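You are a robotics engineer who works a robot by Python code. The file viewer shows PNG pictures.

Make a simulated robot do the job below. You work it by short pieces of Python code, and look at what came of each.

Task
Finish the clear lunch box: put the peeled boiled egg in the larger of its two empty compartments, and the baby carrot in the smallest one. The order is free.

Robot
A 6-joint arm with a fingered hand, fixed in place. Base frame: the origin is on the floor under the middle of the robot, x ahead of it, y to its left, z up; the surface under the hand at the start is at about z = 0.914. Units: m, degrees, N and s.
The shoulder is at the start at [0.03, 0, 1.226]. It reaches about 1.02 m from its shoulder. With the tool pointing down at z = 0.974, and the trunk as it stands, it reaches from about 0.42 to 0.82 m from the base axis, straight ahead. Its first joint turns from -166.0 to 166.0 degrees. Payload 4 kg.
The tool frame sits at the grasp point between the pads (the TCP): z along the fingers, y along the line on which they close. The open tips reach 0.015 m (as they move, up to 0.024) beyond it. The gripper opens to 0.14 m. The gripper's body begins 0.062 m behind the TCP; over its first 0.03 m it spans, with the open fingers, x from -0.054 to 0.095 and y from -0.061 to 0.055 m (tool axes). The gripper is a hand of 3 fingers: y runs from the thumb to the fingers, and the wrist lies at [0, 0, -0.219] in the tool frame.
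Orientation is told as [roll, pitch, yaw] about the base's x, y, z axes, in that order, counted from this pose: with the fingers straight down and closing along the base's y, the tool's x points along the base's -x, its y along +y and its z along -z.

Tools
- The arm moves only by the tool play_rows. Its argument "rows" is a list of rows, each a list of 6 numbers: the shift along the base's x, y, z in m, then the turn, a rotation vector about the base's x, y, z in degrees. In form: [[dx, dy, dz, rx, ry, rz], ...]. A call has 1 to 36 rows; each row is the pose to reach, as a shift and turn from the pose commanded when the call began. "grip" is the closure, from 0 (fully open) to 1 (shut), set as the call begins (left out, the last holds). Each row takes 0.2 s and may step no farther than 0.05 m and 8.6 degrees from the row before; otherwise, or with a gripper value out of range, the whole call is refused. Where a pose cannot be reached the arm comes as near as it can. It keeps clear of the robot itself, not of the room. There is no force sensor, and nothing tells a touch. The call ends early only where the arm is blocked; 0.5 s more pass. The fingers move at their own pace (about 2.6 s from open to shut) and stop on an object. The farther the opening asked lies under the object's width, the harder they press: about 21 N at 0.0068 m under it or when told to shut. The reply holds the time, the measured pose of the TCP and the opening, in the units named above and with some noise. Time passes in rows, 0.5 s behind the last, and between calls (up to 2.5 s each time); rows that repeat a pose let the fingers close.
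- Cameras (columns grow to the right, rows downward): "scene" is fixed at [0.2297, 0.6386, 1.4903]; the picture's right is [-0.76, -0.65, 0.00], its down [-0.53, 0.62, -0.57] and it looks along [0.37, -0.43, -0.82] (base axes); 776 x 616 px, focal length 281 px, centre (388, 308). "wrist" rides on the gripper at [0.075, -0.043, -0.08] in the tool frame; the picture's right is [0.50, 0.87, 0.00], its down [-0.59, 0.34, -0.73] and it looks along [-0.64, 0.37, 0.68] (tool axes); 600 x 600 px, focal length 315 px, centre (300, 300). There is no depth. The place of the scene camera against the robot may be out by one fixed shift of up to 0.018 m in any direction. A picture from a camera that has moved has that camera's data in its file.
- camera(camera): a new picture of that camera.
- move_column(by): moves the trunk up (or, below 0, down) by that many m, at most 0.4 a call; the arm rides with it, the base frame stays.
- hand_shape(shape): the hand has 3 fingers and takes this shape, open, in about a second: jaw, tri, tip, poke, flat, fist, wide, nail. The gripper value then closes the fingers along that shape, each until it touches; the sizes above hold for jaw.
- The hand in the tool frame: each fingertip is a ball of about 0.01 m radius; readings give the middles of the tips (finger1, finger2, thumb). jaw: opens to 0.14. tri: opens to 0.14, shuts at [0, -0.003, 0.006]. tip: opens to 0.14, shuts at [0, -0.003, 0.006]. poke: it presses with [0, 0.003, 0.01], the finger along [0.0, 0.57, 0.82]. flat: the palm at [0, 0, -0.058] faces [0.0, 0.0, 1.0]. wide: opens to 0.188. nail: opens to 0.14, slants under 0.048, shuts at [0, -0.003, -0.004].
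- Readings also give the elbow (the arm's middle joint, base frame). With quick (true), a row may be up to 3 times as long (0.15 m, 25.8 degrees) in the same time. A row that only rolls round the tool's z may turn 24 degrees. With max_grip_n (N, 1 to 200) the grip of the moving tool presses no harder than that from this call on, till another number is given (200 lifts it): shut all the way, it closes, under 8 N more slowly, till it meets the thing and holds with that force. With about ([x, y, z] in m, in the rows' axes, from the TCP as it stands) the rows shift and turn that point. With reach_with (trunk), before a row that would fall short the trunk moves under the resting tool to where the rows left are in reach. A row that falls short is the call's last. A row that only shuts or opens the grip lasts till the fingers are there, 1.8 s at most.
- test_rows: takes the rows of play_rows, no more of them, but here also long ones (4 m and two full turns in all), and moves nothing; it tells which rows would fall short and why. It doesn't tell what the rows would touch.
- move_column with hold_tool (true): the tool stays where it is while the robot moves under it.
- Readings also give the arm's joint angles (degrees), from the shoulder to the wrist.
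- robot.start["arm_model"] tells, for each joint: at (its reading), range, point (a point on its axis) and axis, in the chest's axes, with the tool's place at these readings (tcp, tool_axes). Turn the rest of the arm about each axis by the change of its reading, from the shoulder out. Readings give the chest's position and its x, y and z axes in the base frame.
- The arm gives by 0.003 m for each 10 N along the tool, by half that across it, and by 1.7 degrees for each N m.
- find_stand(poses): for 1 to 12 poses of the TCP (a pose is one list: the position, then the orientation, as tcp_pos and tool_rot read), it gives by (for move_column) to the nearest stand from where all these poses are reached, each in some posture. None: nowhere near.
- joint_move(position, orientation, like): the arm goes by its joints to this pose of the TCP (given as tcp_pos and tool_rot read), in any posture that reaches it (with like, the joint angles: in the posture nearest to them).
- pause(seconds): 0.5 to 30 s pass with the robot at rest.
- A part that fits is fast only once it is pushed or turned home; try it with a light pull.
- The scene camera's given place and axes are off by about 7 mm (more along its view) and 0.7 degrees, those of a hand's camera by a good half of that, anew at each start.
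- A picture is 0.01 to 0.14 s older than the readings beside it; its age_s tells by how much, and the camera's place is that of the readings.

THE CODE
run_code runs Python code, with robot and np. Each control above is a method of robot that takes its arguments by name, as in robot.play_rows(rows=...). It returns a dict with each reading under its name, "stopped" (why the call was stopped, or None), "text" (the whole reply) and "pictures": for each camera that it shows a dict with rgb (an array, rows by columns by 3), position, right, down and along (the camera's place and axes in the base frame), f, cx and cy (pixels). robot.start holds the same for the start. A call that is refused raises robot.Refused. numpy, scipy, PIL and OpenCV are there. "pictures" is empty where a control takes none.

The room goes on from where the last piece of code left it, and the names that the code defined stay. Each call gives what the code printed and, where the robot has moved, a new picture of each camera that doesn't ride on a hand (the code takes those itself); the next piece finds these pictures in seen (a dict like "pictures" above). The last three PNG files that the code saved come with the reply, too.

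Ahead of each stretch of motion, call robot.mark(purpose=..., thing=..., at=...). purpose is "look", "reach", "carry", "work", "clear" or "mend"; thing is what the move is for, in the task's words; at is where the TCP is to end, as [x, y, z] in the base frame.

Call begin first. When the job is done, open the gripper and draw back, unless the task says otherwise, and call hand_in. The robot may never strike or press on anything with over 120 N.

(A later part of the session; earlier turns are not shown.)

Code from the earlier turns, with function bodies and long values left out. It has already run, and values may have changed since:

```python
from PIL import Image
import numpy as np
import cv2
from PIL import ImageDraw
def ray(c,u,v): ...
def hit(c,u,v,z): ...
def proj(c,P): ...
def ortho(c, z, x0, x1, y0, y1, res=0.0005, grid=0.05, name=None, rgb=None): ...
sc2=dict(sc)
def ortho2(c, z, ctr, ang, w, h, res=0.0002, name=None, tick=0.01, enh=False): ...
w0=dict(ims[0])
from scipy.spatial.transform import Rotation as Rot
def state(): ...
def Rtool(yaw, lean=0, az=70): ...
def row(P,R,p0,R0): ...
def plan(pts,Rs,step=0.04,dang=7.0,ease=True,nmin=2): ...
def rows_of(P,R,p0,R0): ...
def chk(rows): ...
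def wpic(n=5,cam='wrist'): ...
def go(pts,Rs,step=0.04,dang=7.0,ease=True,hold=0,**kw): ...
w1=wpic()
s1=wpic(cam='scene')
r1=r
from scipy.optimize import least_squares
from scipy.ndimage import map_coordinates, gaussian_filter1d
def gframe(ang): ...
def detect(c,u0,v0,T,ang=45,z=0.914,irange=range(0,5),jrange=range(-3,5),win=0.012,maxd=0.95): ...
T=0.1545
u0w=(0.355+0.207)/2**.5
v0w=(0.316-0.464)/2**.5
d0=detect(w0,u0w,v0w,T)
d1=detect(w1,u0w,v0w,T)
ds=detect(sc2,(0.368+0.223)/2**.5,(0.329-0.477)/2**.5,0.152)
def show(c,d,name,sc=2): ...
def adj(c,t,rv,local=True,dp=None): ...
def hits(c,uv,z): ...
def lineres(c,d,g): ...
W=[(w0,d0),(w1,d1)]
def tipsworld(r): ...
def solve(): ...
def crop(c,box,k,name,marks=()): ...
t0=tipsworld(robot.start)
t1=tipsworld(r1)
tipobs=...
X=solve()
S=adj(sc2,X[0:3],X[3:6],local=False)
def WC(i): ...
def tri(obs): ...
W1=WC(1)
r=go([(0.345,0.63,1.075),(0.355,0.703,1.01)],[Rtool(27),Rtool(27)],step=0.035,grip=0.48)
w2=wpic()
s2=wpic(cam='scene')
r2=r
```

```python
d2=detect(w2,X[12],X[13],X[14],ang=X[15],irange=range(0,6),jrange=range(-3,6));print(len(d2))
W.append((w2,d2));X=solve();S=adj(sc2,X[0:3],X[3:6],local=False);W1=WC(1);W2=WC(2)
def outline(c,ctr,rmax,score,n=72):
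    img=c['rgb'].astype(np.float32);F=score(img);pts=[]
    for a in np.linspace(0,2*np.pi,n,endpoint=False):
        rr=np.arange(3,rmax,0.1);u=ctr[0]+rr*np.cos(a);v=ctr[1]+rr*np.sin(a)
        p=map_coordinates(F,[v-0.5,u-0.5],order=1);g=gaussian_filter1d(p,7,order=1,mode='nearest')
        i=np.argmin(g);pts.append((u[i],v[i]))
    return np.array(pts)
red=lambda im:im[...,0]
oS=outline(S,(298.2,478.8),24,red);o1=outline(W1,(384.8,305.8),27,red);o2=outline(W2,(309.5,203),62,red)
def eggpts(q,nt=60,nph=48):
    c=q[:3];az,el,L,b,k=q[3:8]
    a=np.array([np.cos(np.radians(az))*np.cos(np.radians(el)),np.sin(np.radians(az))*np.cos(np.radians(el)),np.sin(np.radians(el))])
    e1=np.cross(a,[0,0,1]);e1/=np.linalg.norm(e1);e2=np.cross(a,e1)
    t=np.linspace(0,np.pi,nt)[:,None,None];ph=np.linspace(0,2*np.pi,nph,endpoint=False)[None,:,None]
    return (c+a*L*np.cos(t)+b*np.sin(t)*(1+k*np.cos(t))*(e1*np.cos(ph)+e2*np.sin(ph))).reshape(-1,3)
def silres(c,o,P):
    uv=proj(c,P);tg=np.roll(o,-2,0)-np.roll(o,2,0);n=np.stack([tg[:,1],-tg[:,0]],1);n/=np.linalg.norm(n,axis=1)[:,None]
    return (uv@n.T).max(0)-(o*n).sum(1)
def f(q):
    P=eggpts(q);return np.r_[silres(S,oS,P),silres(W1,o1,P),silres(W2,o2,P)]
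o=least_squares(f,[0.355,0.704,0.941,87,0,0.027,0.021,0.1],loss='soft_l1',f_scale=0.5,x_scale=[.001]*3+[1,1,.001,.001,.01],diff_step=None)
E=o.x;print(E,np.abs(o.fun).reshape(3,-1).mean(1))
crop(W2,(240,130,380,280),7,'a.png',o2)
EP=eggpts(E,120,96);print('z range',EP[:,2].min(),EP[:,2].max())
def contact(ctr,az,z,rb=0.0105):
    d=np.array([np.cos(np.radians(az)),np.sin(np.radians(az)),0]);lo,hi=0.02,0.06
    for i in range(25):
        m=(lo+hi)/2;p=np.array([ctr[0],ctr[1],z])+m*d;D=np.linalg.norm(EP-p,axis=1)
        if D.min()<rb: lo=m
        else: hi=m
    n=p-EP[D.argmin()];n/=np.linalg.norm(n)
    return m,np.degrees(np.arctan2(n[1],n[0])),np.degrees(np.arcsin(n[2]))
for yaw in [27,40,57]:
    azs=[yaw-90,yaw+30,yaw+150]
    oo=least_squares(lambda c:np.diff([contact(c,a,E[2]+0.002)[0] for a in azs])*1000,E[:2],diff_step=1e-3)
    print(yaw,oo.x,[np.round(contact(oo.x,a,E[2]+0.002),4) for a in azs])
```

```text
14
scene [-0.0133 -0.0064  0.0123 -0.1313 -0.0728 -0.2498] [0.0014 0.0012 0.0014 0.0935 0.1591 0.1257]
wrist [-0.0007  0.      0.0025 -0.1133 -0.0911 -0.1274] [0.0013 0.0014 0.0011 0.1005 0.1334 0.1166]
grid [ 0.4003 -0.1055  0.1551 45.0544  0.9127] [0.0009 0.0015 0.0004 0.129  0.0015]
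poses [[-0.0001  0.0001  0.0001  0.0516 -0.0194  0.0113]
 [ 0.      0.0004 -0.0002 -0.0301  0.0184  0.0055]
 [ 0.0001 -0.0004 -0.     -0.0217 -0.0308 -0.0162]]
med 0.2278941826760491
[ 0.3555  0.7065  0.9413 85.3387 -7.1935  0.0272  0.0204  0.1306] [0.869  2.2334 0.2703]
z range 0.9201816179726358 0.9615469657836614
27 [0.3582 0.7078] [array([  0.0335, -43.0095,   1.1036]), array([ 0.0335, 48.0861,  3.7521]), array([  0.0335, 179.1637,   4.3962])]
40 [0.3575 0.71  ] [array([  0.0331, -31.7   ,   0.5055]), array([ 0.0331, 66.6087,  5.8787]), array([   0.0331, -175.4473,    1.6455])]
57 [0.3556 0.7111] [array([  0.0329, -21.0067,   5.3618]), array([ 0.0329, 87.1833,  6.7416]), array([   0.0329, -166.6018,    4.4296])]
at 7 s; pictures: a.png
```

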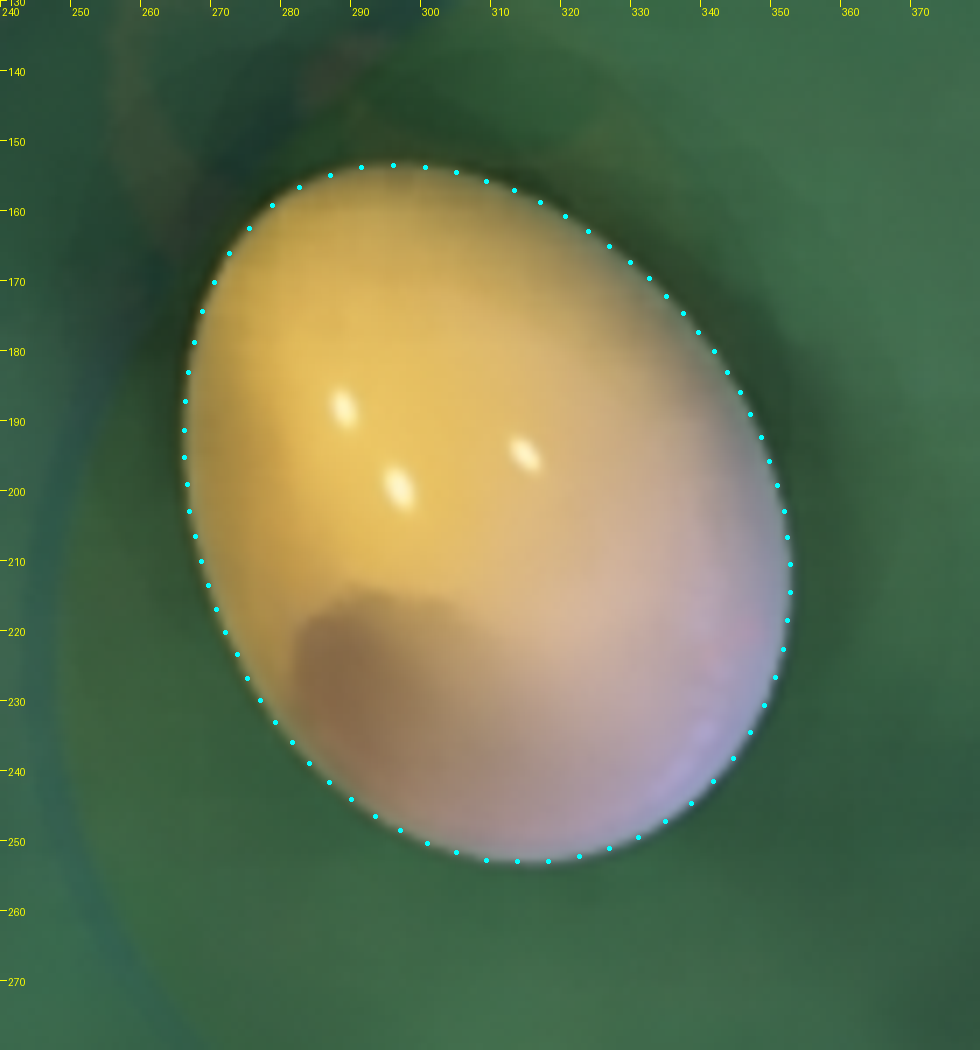

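```python
def sphere_outline(c,P,r,n=90):
    d=P-c['position'];L=np.linalg.norm(d);d=d/L
    e1=np.cross(d,[0.3,0.2,1]);e1/=np.linalg.norm(e1);e2=np.cross(d,e1);s=r/L
    a=np.linspace(0,2*np.pi,n)[:,None]
    return proj(c,c['position']+d*np.sqrt(1-s*s)+s*(e1*np.cos(a)+e2*np.sin(a)))
# tool pose that belongs to the averaged picture, from the camera's nominal mount
def toolcam(c):
    return c
Mw=np.stack([w0['right'],w0['down'],w0['along']],1)
def nominal():
    a=np.radians(30);rt=np.array([0.5,0.866,0]);pos=np.array([0.075,-0.0433,-0.08]);al=np.array([-0.6353,0.3668,0.6796]);dn=np.cross(al,rt)
    return dict(position=pos,right=rt,down=dn,along=al,f=315.2,cx=300.,cy=300.)
CN=nominal();print(CN)
CT=adj(CN,X[6:9],X[9:12])
I=Image.fromarray(w2['rgb']).crop((80,160,560,420)).resize((1440,780),Image.BICUBIC);D=ImageDraw.Draw(I)
for P in np.array(r2['fingertips']):
    for c,col in [(CN,(255,0,0)),(CT,(0,255,255))]:
        uv=(sphere_outline(c,P,0.0105)-[80,160])*3;D.line([tuple(p) for p in uv],fill=col)
I.save('a.png')
P=eggpts(E)
def hull(c,P):
    return cv2.convexHull(proj(c,P).astype(np.float32))[:,0,:]
crop(W1,(350,270,420,345),10,'b.png',hull(W1,P));crop(S,(270,450,330,510),10,'c.png',hull(S,P))
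```

```text
{'position': array([ 0.075 , -0.0433, -0.08  ]), 'right': array([0.5  , 0.866, 0.   ]), 'down': array([-0.5885,  0.3398, -0.7336]), 'along': array([-0.6353,  0.3668,  0.6796]), 'f': 315.2, 'cx': 300.0, 'cy': 300.0}
at 7 s; pictures: a.png, b.png, c.png
```

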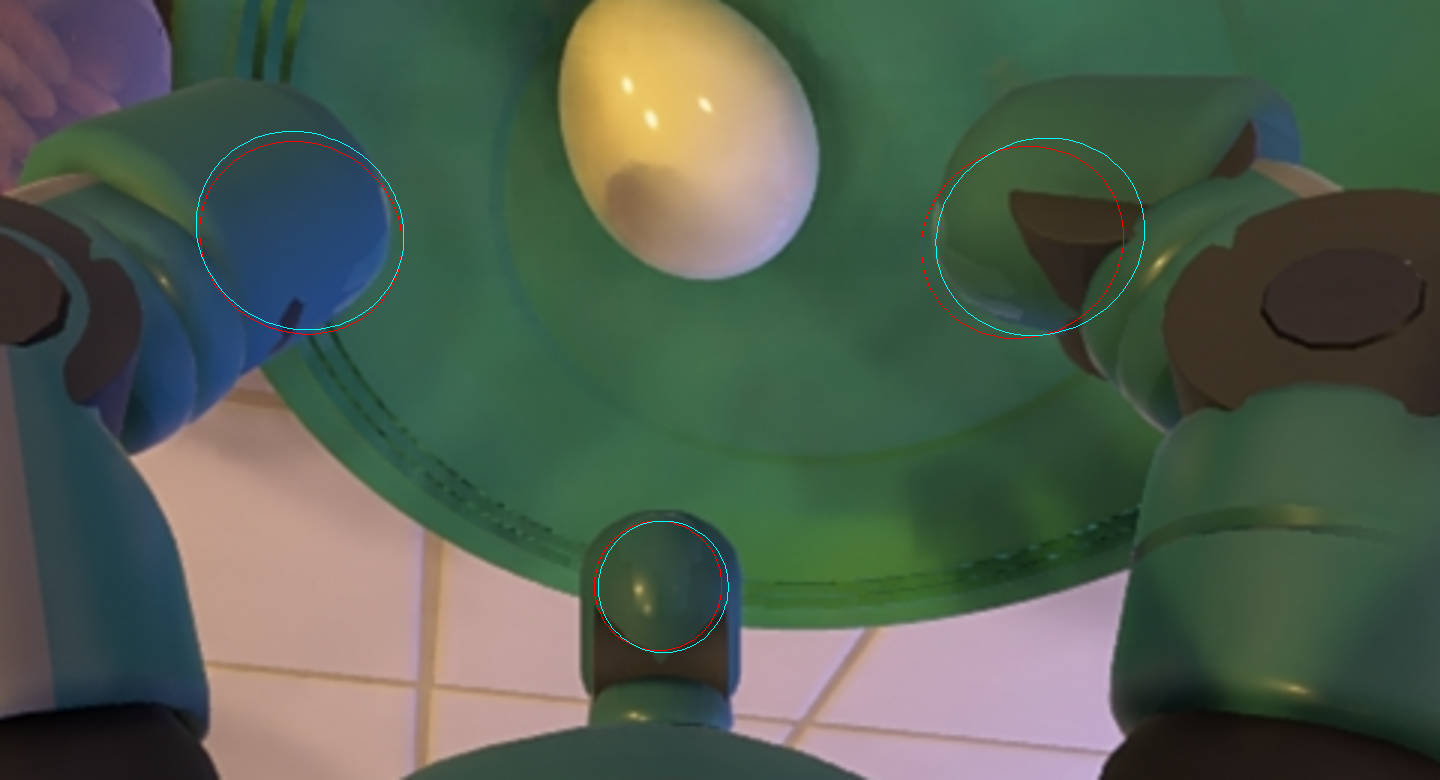

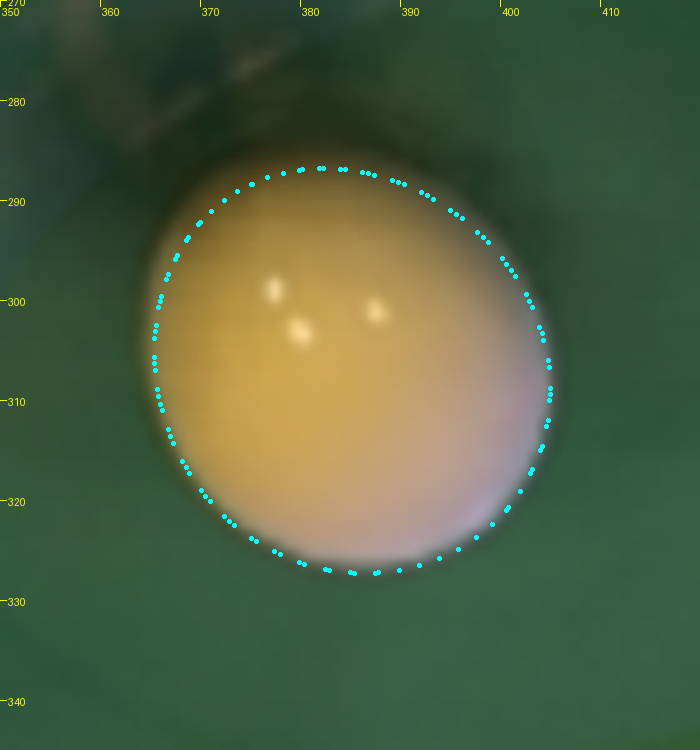

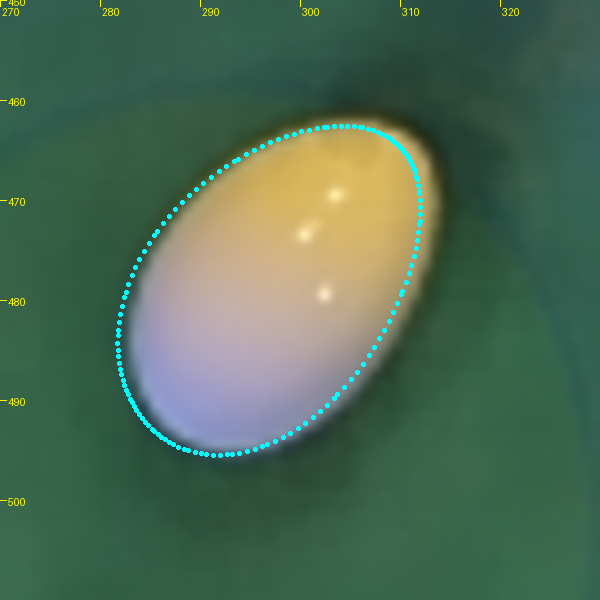

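```python
robot.mark(purpose='reach',thing='peeled boiled egg',at=[0.357,0.7065,0.9495])
r=go([(0.357,0.7065,0.9495)],[Rtool(27)],step=0.02)
w3=wpic(3);r3=r
assert r['stopped'] is None and abs(r['tcp_pos'][2]-0.948)<0.003
r=robot.play_rows(rows=[[0,0,0,0,0,0]],grip=1.0,max_grip_n=3);print(r['text'])
w4=wpic(3);r4=r
I=Image.new('RGB',(1200,600));I.paste(Image.fromarray(w3['rgb']),(0,0));I.paste(Image.fromarray(w4['rgb']),(600,0));I.resize((1800,900),Image.LANCZOS).save('a.png')
```

```text
rows (6, np.float64(0.0136), np.float64(0.0))
time_s: 8.3
tcp_pos: [0.3591, 0.7071, 0.9502]
tool_rot: [-0.2, 0.2, 26.7]
width: 0.0713
shape: jaw
fingertips: [[0.0395, 0.0235, 0.0062], [-0.0403, 0.0229, 0.006], [0.0001, -0.0458, 0.0063]]
joint angles: [-65.1, 74.6, 0.0, 101.7, -0.1, 90.2, -51.6]
elbow: [0.1762, 0.3199, 1.2391]
joints allow a turn about the tool's z of: [220.0, -120.0]
trunk travel left (down, up): [-0.14, 0.45]
chest position: [-0.0001, 0.0008, 1.1415]
chest axes: [[1.0, 0.0, -0.0001], [0.0, 1.0, -0.0002], [0.0001, 0.0002, 1.0]]
time_s: 10.2
tcp_pos: [0.3594, 0.7071, 0.9505]
tool_rot: [-0.2, 0.2, 26.7]
width: 0.0236
shape: jaw
fingertips: [[0.0268, 0.0148, 0.0069], [-0.0221, 0.0124, 0.0087], [0.0002, -0.0242, 0.0067]]
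joint angles: [-65.1, 74.5, 0.0, 101.7, -0.1, 90.1, -51.6]
elbow: [0.1762, 0.3199, 1.2391]
joints allow a turn about the tool's z of: [220.0, -120.0]
trunk travel left (down, up): [-0.14, 0.45]
chest position: [-0.0001, 0.0007, 1.1415]
chest axes: [[1.0, 0.0, -0.0001], [0.0, 1.0, -0.0002], [0.0001, 0.0002, 1.0]]
at 10 s; pictures: scene, a.png
```

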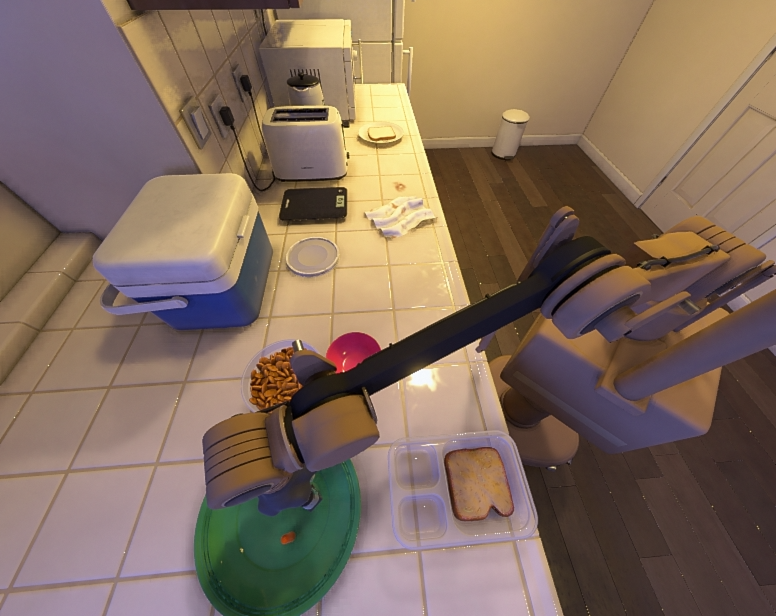

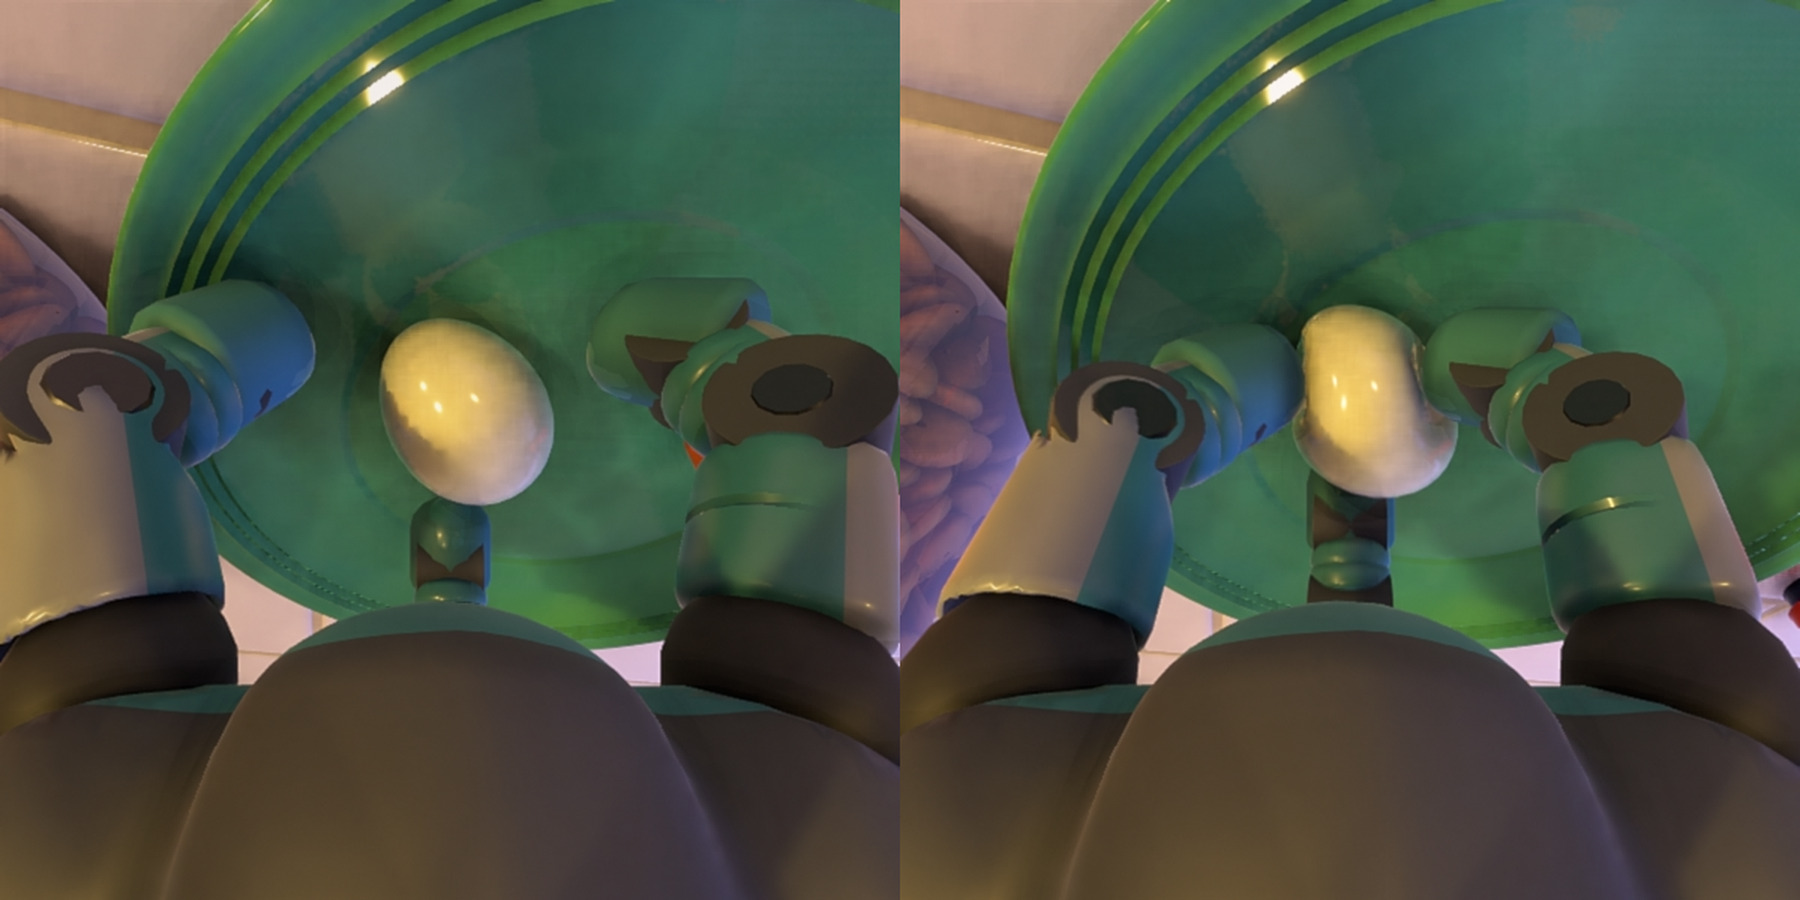

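```python
w5=wpic(3)
A=Image.fromarray(w4['rgb']).crop((200,170,420,390)).resize((880,880),Image.BICUBIC)
B=Image.fromarray(w5['rgb']).crop((200,170,420,390)).resize((880,880),Image.BICUBIC)
I=Image.new('RGB',(1760,880));I.paste(A,(0,0));I.paste(B,(880,0));I.save('a.png')
print(robot.camera(camera='wrist')['text'])
```

```text
taken
at 10 s; pictures: a.png
```

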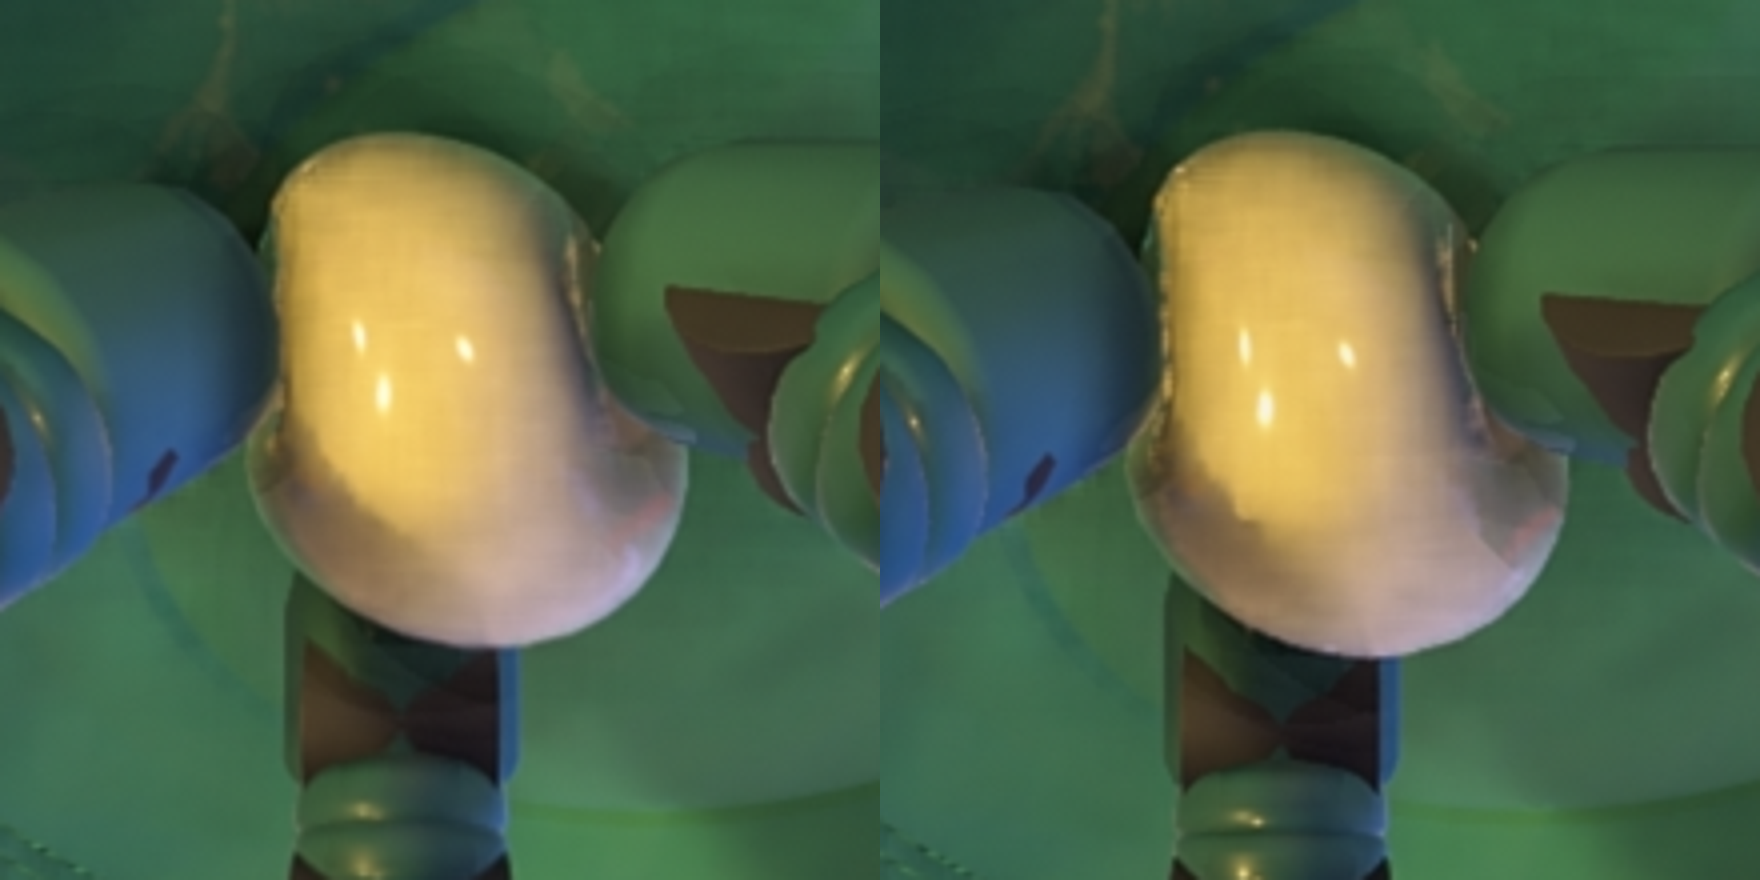

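```python
robot.mark(purpose='carry',thing='peeled boiled egg',at=[0.217,0.561,0.99])
r=go([(0.356,0.705,0.98)],[Rtool(27)],step=0.012,max_grip_n=2)
w5=wpic(3);r5=r
rad=np.linalg.norm(np.array(r['fingertips'])[:,:2],axis=1);print(rad)
I=Image.new('RGB',(1200,600));I.paste(Image.fromarray(w4['rgb']),(0,0));I.paste(Image.fromarray(w5['rgb']),(600,0));I.resize((1800,900),Image.LANCZOS).save('a.png')
```

```text
rows (5, np.float64(0.0089), np.float64(0.0))
time_s: 11.9
tcp_pos: [0.3571, 0.7057, 0.9797]
tool_rot: [-0.2, 0.2, 26.7]
width: 0.0225
shape: jaw
fingertips: [[0.025, 0.0144, 0.0069], [-0.0205, 0.012, 0.0066], [-0.0006, -0.0217, 0.0071]]
joint angles: [-65.2, 71.8, 0.0, 99.3, -0.1, 90.1, -51.6]
elbow: [0.1724, 0.3152, 1.257]
joints allow a turn about the tool's z of: [220.0, -120.0]
trunk travel left (down, up): [-0.14, 0.45]
chest position: [-0.0, 0.0009, 1.1414]
chest axes: [[1.0, 0.0, -0.0002], [0.0, 1.0, -0.0004], [0.0002, 0.0004, 1.0]]
[0.0289 0.0238 0.0217]
at 12 s; pictures: scene, a.png
```

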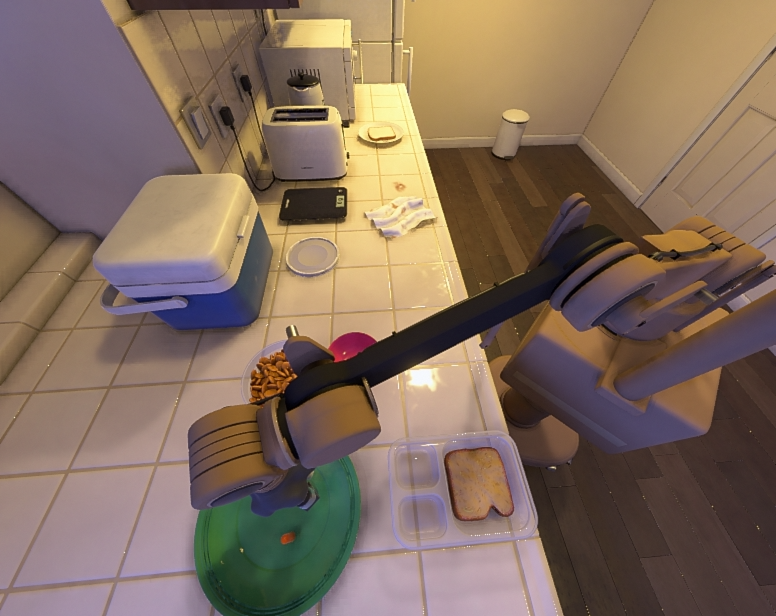

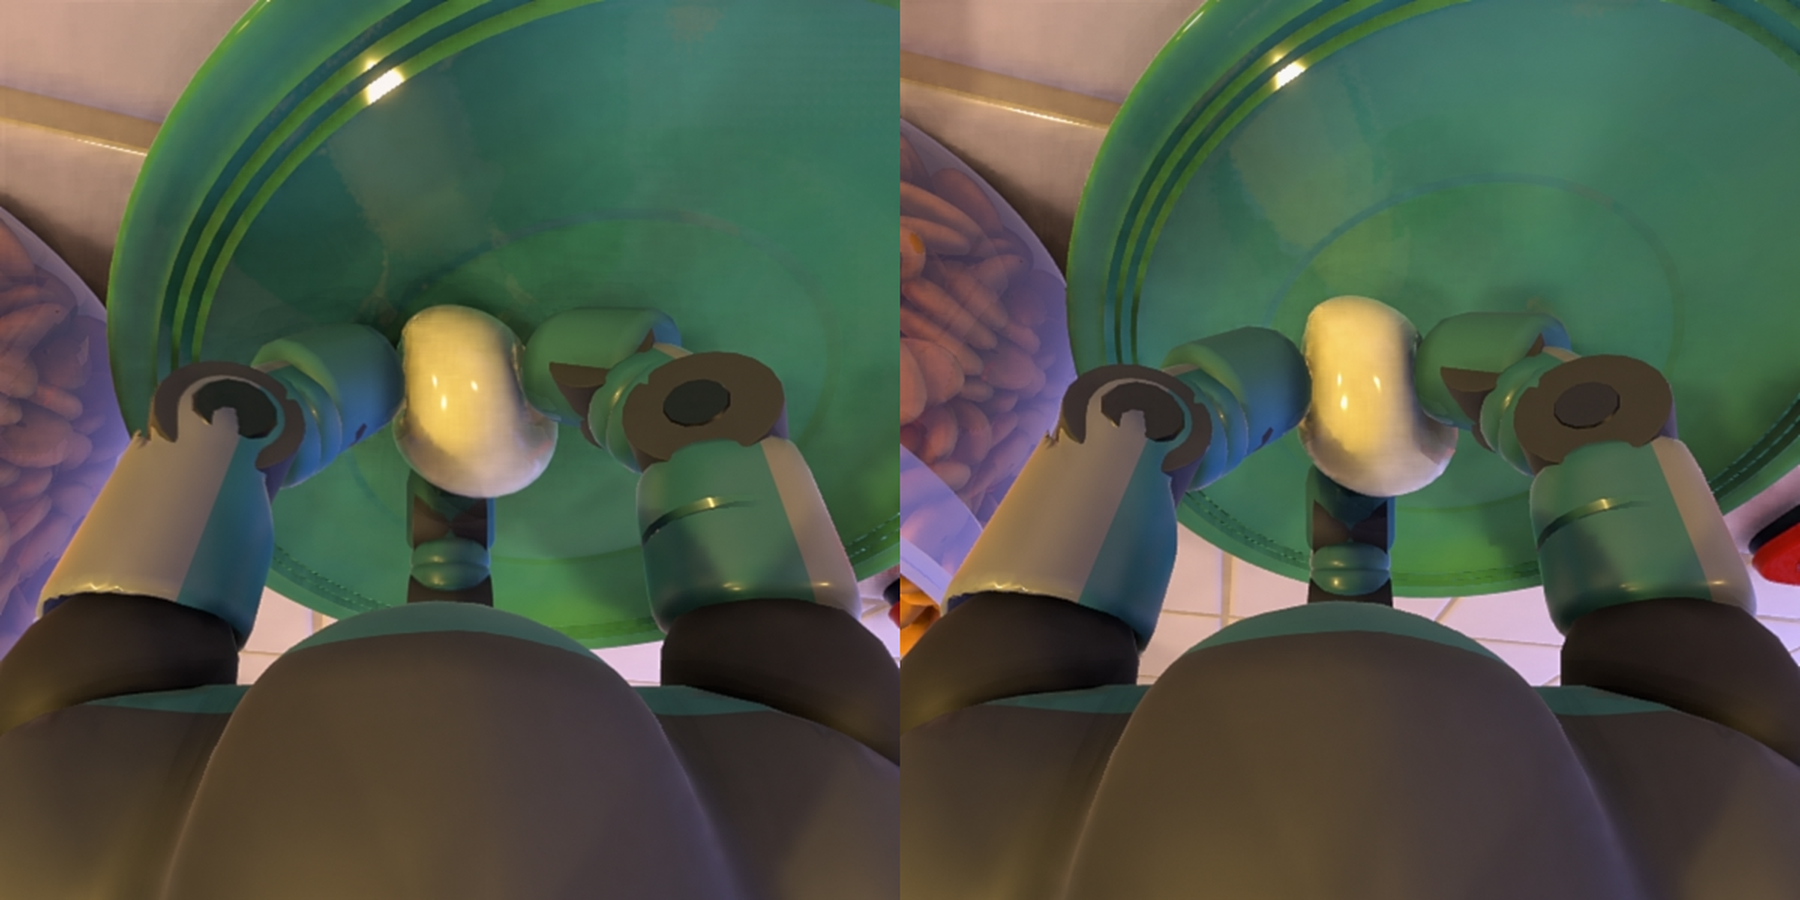

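```python
w6=wpic(3)
I=Image.new('RGB',(1800,600))
for i,w in enumerate([w4,w5,w6]):
    I.paste(Image.fromarray(w['rgb']).crop((200,170,400,370)).resize((600,600),Image.BICUBIC),(600*i,0))
I.save('a.png')
def mv(a,b,box):
    A=cv2.cvtColor(a['rgb'],cv2.COLOR_RGB2GRAY).astype(np.float32)[box[1]:box[3],box[0]:box[2]];B=cv2.cvtColor(b['rgb'],cv2.COLOR_RGB2GRAY).astype(np.float32)[box[1]:box[3],box[0]:box[2]]
    w=np.eye(2,3,dtype=np.float32);_,w=cv2.findTransformECC(A,B,w,cv2.MOTION_TRANSLATION);return w[:,2]
for n,box in dict(thumb=(120,250,190,310),f1=(420,240,500,310),egg=(280,230,330,300)).items(): print(n,mv(w4,w5,box),mv(w5,w6,box))
```

```text
thumb [5.6176 2.108 ] [-0.0069  0.0024]
f1 [-6.18    1.7483] [ 0.01   -0.0175]
egg [ 1.647  -0.9079] [-0.017   0.0705]
at 12 s; pictures: a.png
```

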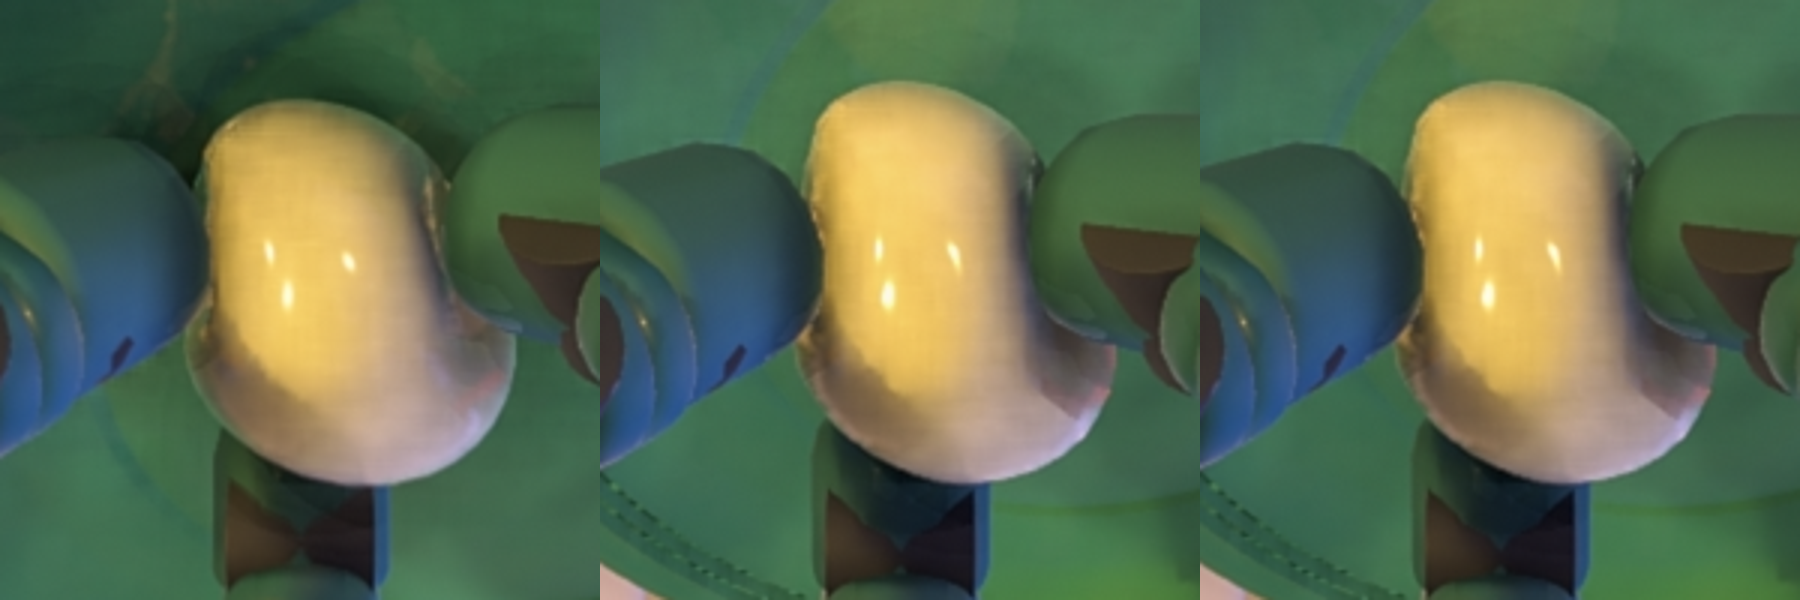

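```python
robot.mark(purpose='carry',thing='peeled boiled egg',at=[0.217,0.561,0.99])
r=go([(0.335,0.683,1.012),(0.27,0.615,1.028),(0.216,0.560,1.02)],[Rtool(27)]*3,step=0.028)
w6=wpic(6);r6=r;s6=wpic(4,'scene')
print(np.linalg.norm(np.array(r['fingertips'])[:,:2],axis=1))
Image.fromarray(w6['rgb']).resize((1200,1200),Image.LANCZOS).save('a.png')
```

```text
rows (10, np.float64(0.0271), np.float64(0.0))
time_s: 14.3
tcp_pos: [0.2165, 0.5607, 1.0209]
tool_rot: [-0.1, 0.1, 26.7]
width: 0.0221
shape: jaw
fingertips: [[0.025, 0.0144, 0.0069], [-0.0205, 0.012, 0.0066], [-0.0006, -0.0217, 0.0071]]
joint angles: [-71.5, 36.5, 0.0, 125.2, -0.1, 90.1, -45.1]
elbow: [0.0992, 0.2081, 1.4331]
joints allow a turn about the tool's z of: [210.0, -120.0]
trunk travel left (down, up): [-0.14, 0.45]
chest position: [-0.0001, 0.0009, 1.1414]
chest axes: [[1.0, 0.0, -0.0001], [0.0, 1.0, -0.0004], [0.0001, 0.0004, 1.0]]
[0.0289 0.0238 0.0217]
at 14 s; pictures: scene, a.png
```

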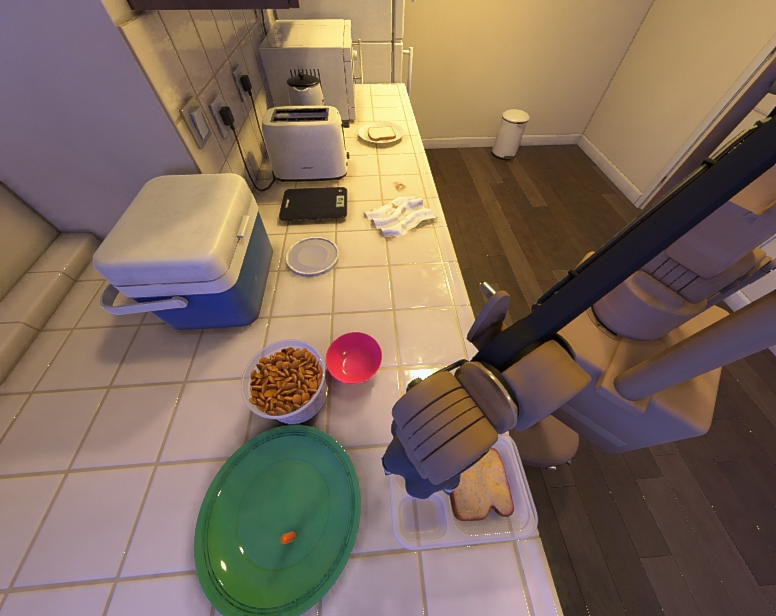

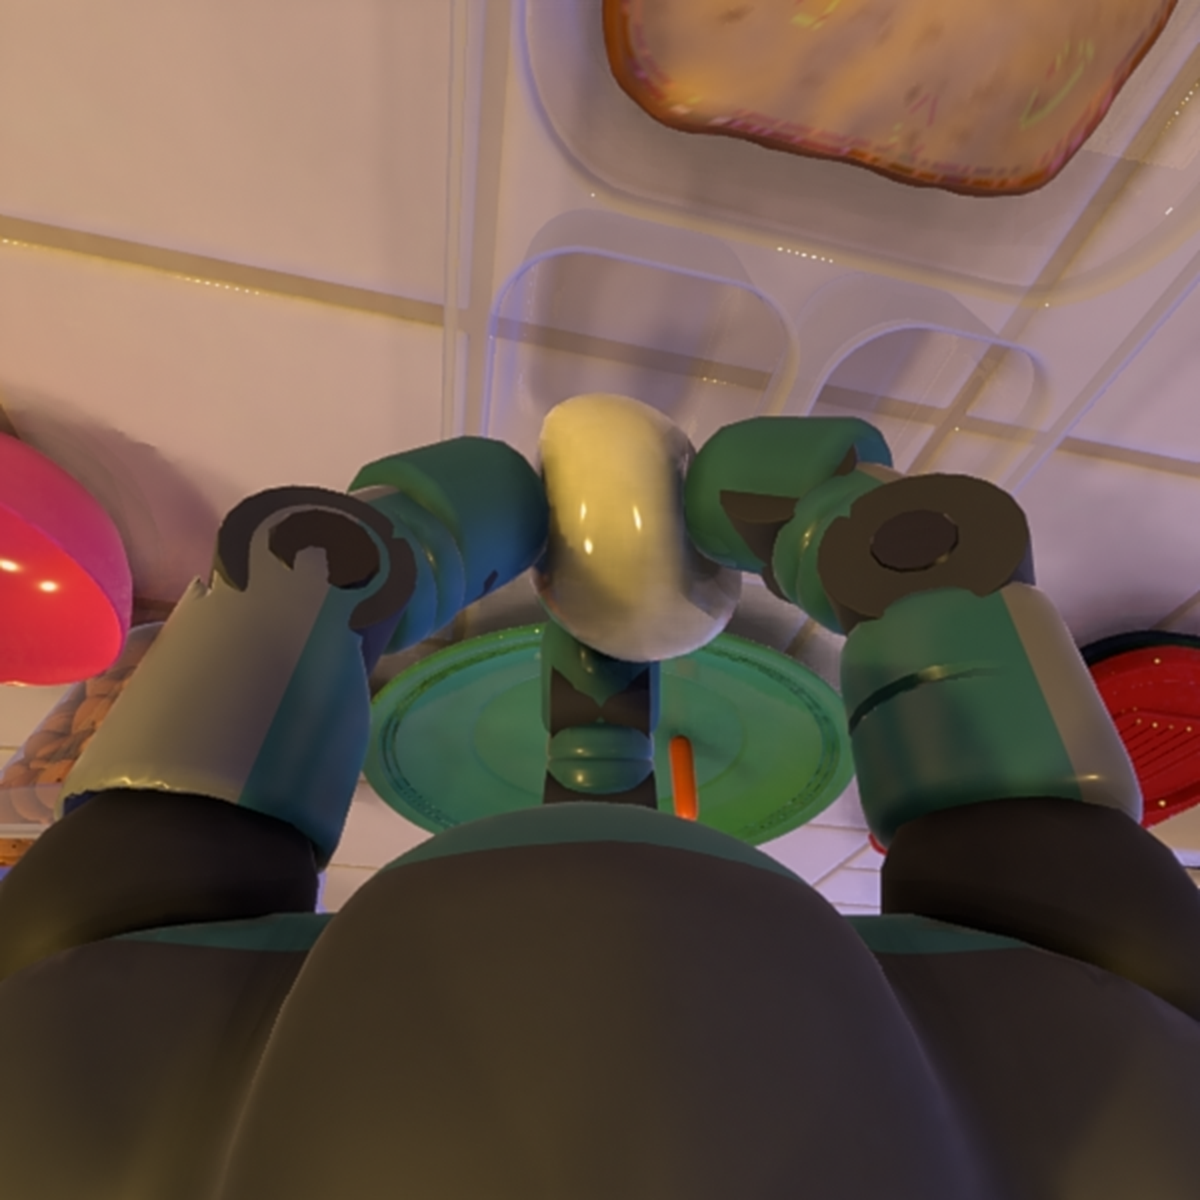

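```python
d6=detect(w6,X[12],X[13],X[14],ang=X[15],irange=range(0,6),jrange=range(-3,6));print(len(d6),d6[:,:2].tolist())
W.append((w6,d6));X=solve();S=adj(sc2,X[0:3],X[3:6],local=False);W1=WC(1);W2=WC(2);W6=WC(3)
ctr=(0.19,0.585)
for z,n in [(0.965,'a.png')]:
    A=ortho2(S,z,ctr,45,0.17,0.13,name=None,enh=True)
    Bm=ortho2(W6,z,ctr,45,0.17,0.13,name=None,enh=True)
    Cm=ortho2(W1,z,ctr,45,0.17,0.13,name=None,enh=True)
    I=Image.new('RGB',(A.width*2,A.height*2));I.paste(A,(0,0));I.paste(Bm,(A.width,0));I.paste(Cm,(0,A.height));I.paste(Bm,(A.width,A.height));I.save(n)
print(W6['position'],hit(W6,560,330,0.93),hit(W6,545,350,0.93))
```

```text
5 [[0.0, 1.0], [0.0, 1.0], [0.0, 1.0], [0.0, 1.0], [0.0, 3.0]]
scene [-0.0132 -0.0063  0.0123 -0.1323 -0.0655 -0.2395] [0.0014 0.0012 0.0014 0.0934 0.1558 0.1209]
wrist [-0.0007 -0.      0.0024 -0.1198 -0.0878 -0.1353] [0.0013 0.0014 0.0011 0.0982 0.1257 0.1088]
grid [ 0.4003 -0.1054  0.1551 45.0408  0.9127] [0.0009 0.0014 0.0004 0.1199 0.0015]
poses [[-0.0001  0.0001  0.0001  0.0527 -0.0154  0.0006]
 [ 0.0001  0.0005 -0.0002 -0.0311  0.0209 -0.0027]
 [ 0.0002 -0.0004 -0.     -0.0216 -0.029  -0.021 ]
 [-0.0001 -0.0001  0.      0.0018 -0.0082  0.0243]]
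med 0.22971770730074725
[0.1717 0.49   1.0982] [0.103  0.7982 0.93  ] [0.1161 0.8269 0.93  ]
at 14 s; pictures: a.png
```

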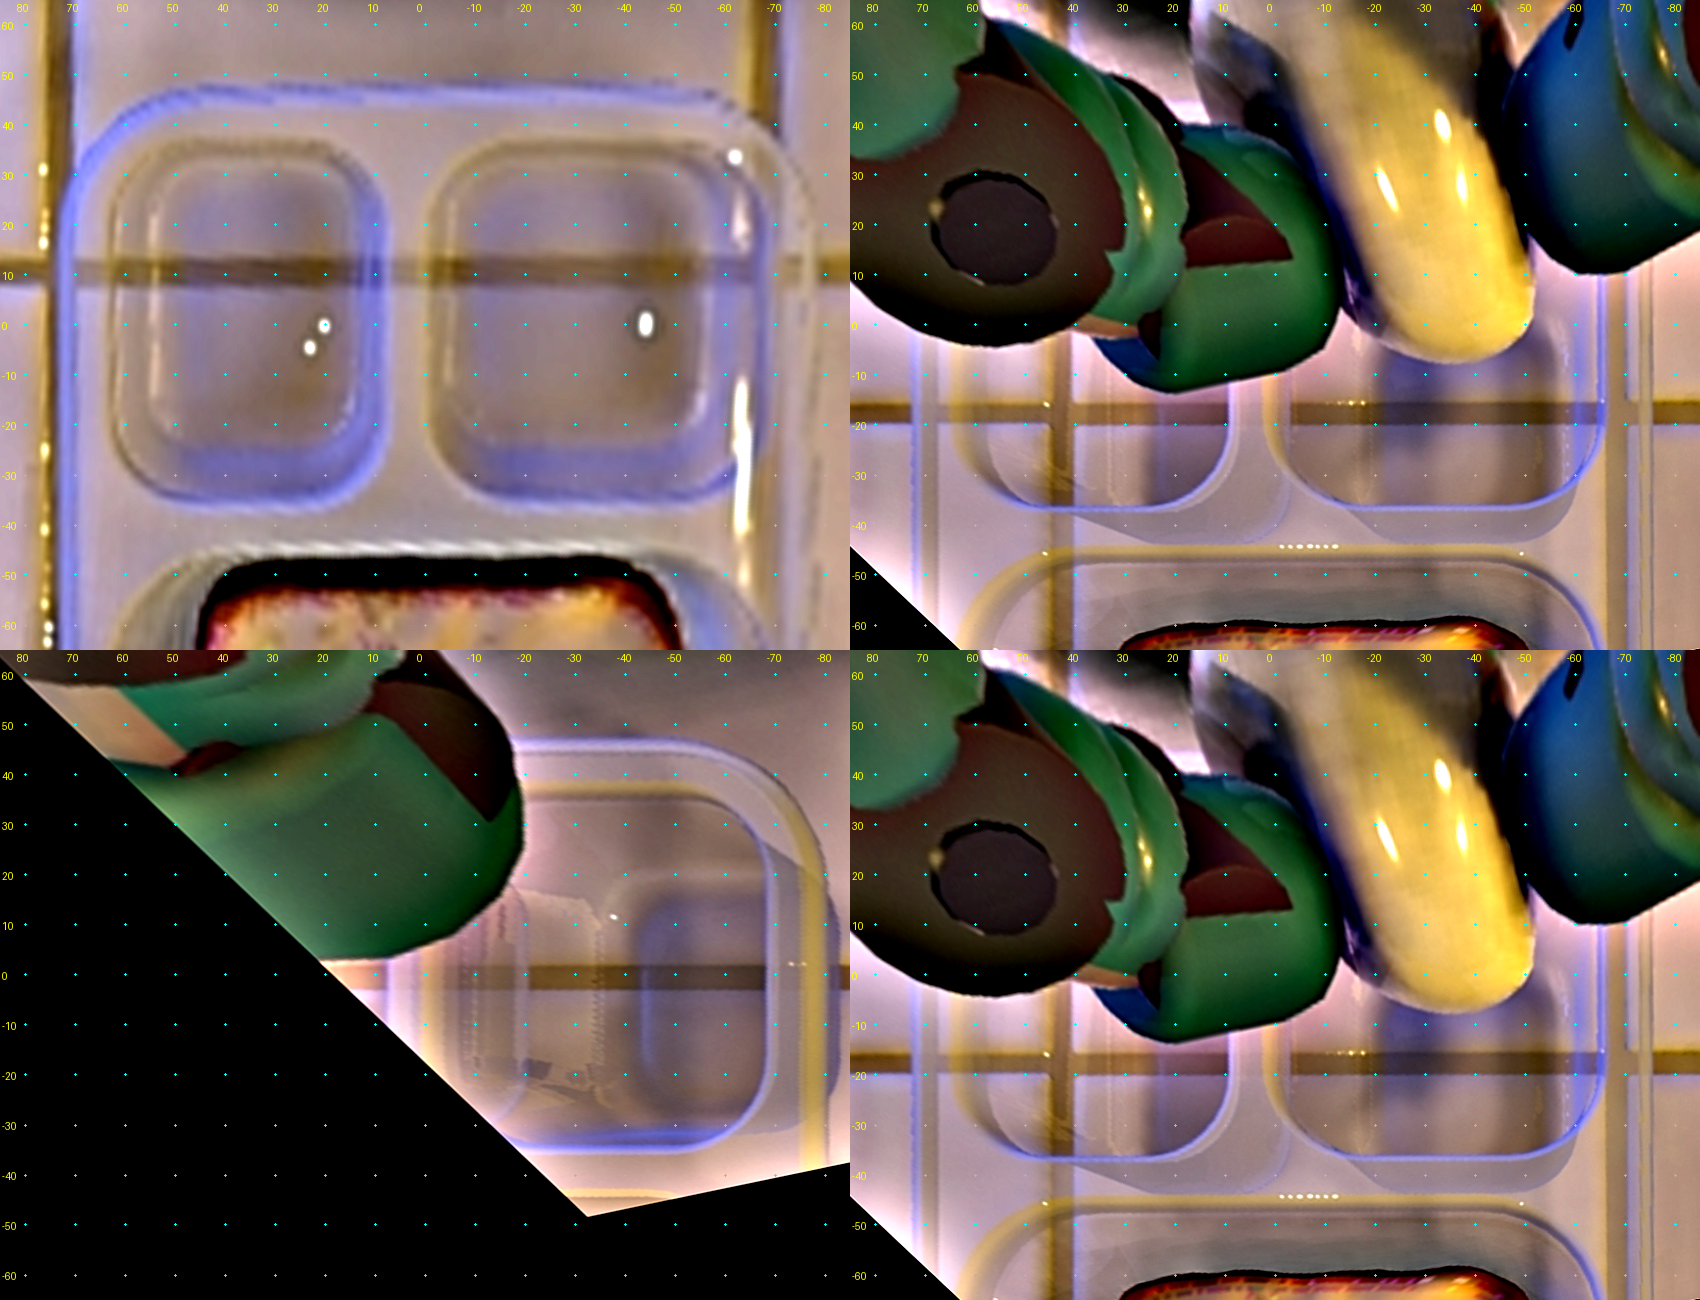

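```python
print('egg in hand',hit(W6,317,264,1.0209-0.011)-np.array(r6['tcp_pos']))
robot.mark(purpose='carry',thing='peeled boiled egg',at=[0.217,0.563,0.986])
r=go([(0.217,0.563,0.986)],[Rtool(27)],step=0.012)
w7=wpic(4);r7=r
Image.fromarray(w7['rgb']).resize((1200,1200),Image.LANCZOS).save('a.png')
W7=adj(w7,X[6:9],X[9:12])
def rrect(c,hu,hv,rc,z,n=10):
    e1,e2=gframe(45);pts=[]
    for su,sv,a0 in [(1,1,0),(-1,1,90),(-1,-1,180),(1,-1,270)]:
        for a in np.radians(np.linspace(a0,a0+90,n)):
            pts.append(np.array([c[0],c[1],z])+e1*(su*(hu-rc)+rc*np.cos(a))+e2*(sv*(hv-rc)+rc*np.sin(a)))
    return np.array(pts)
C1=(0.2137,0.562);C2=(0.1648,0.6102)
crop(W7,(150,120,480,400),4,'b.png',np.r_[proj(W7,rrect(C1,0.0355,0.033,0.016,0.9635)),proj(W7,rrect(C2,0.0355,0.027,0.016,0.9635))])
```

```text
egg in hand [-0.0078 -0.0036 -0.011 ]
rows (5, np.float64(0.0099), np.float64(0.0))
time_s: 15.6
tcp_pos: [0.217, 0.5624, 0.9866]
tool_rot: [-0.2, 0.2, 26.7]
width: 0.0221
shape: jaw
fingertips: [[0.025, 0.0144, 0.0069], [-0.0205, 0.012, 0.0066], [-0.0006, -0.0217, 0.0071]]
joint angles: [-71.5, 40.0, 0.0, 129.4, -0.1, 90.1, -45.2]
elbow: [0.1026, 0.2197, 1.4195]
joints allow a turn about the tool's z of: [210.0, -120.0]
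trunk travel left (down, up): [-0.14, 0.45]
chest position: [-0.0, 0.0009, 1.1414]
chest axes: [[1.0, 0.0, -0.0001], [0.0, 1.0, -0.0003], [0.0001, 0.0003, 1.0]]
at 16 s; pictures: scene, a.png, b.png
```

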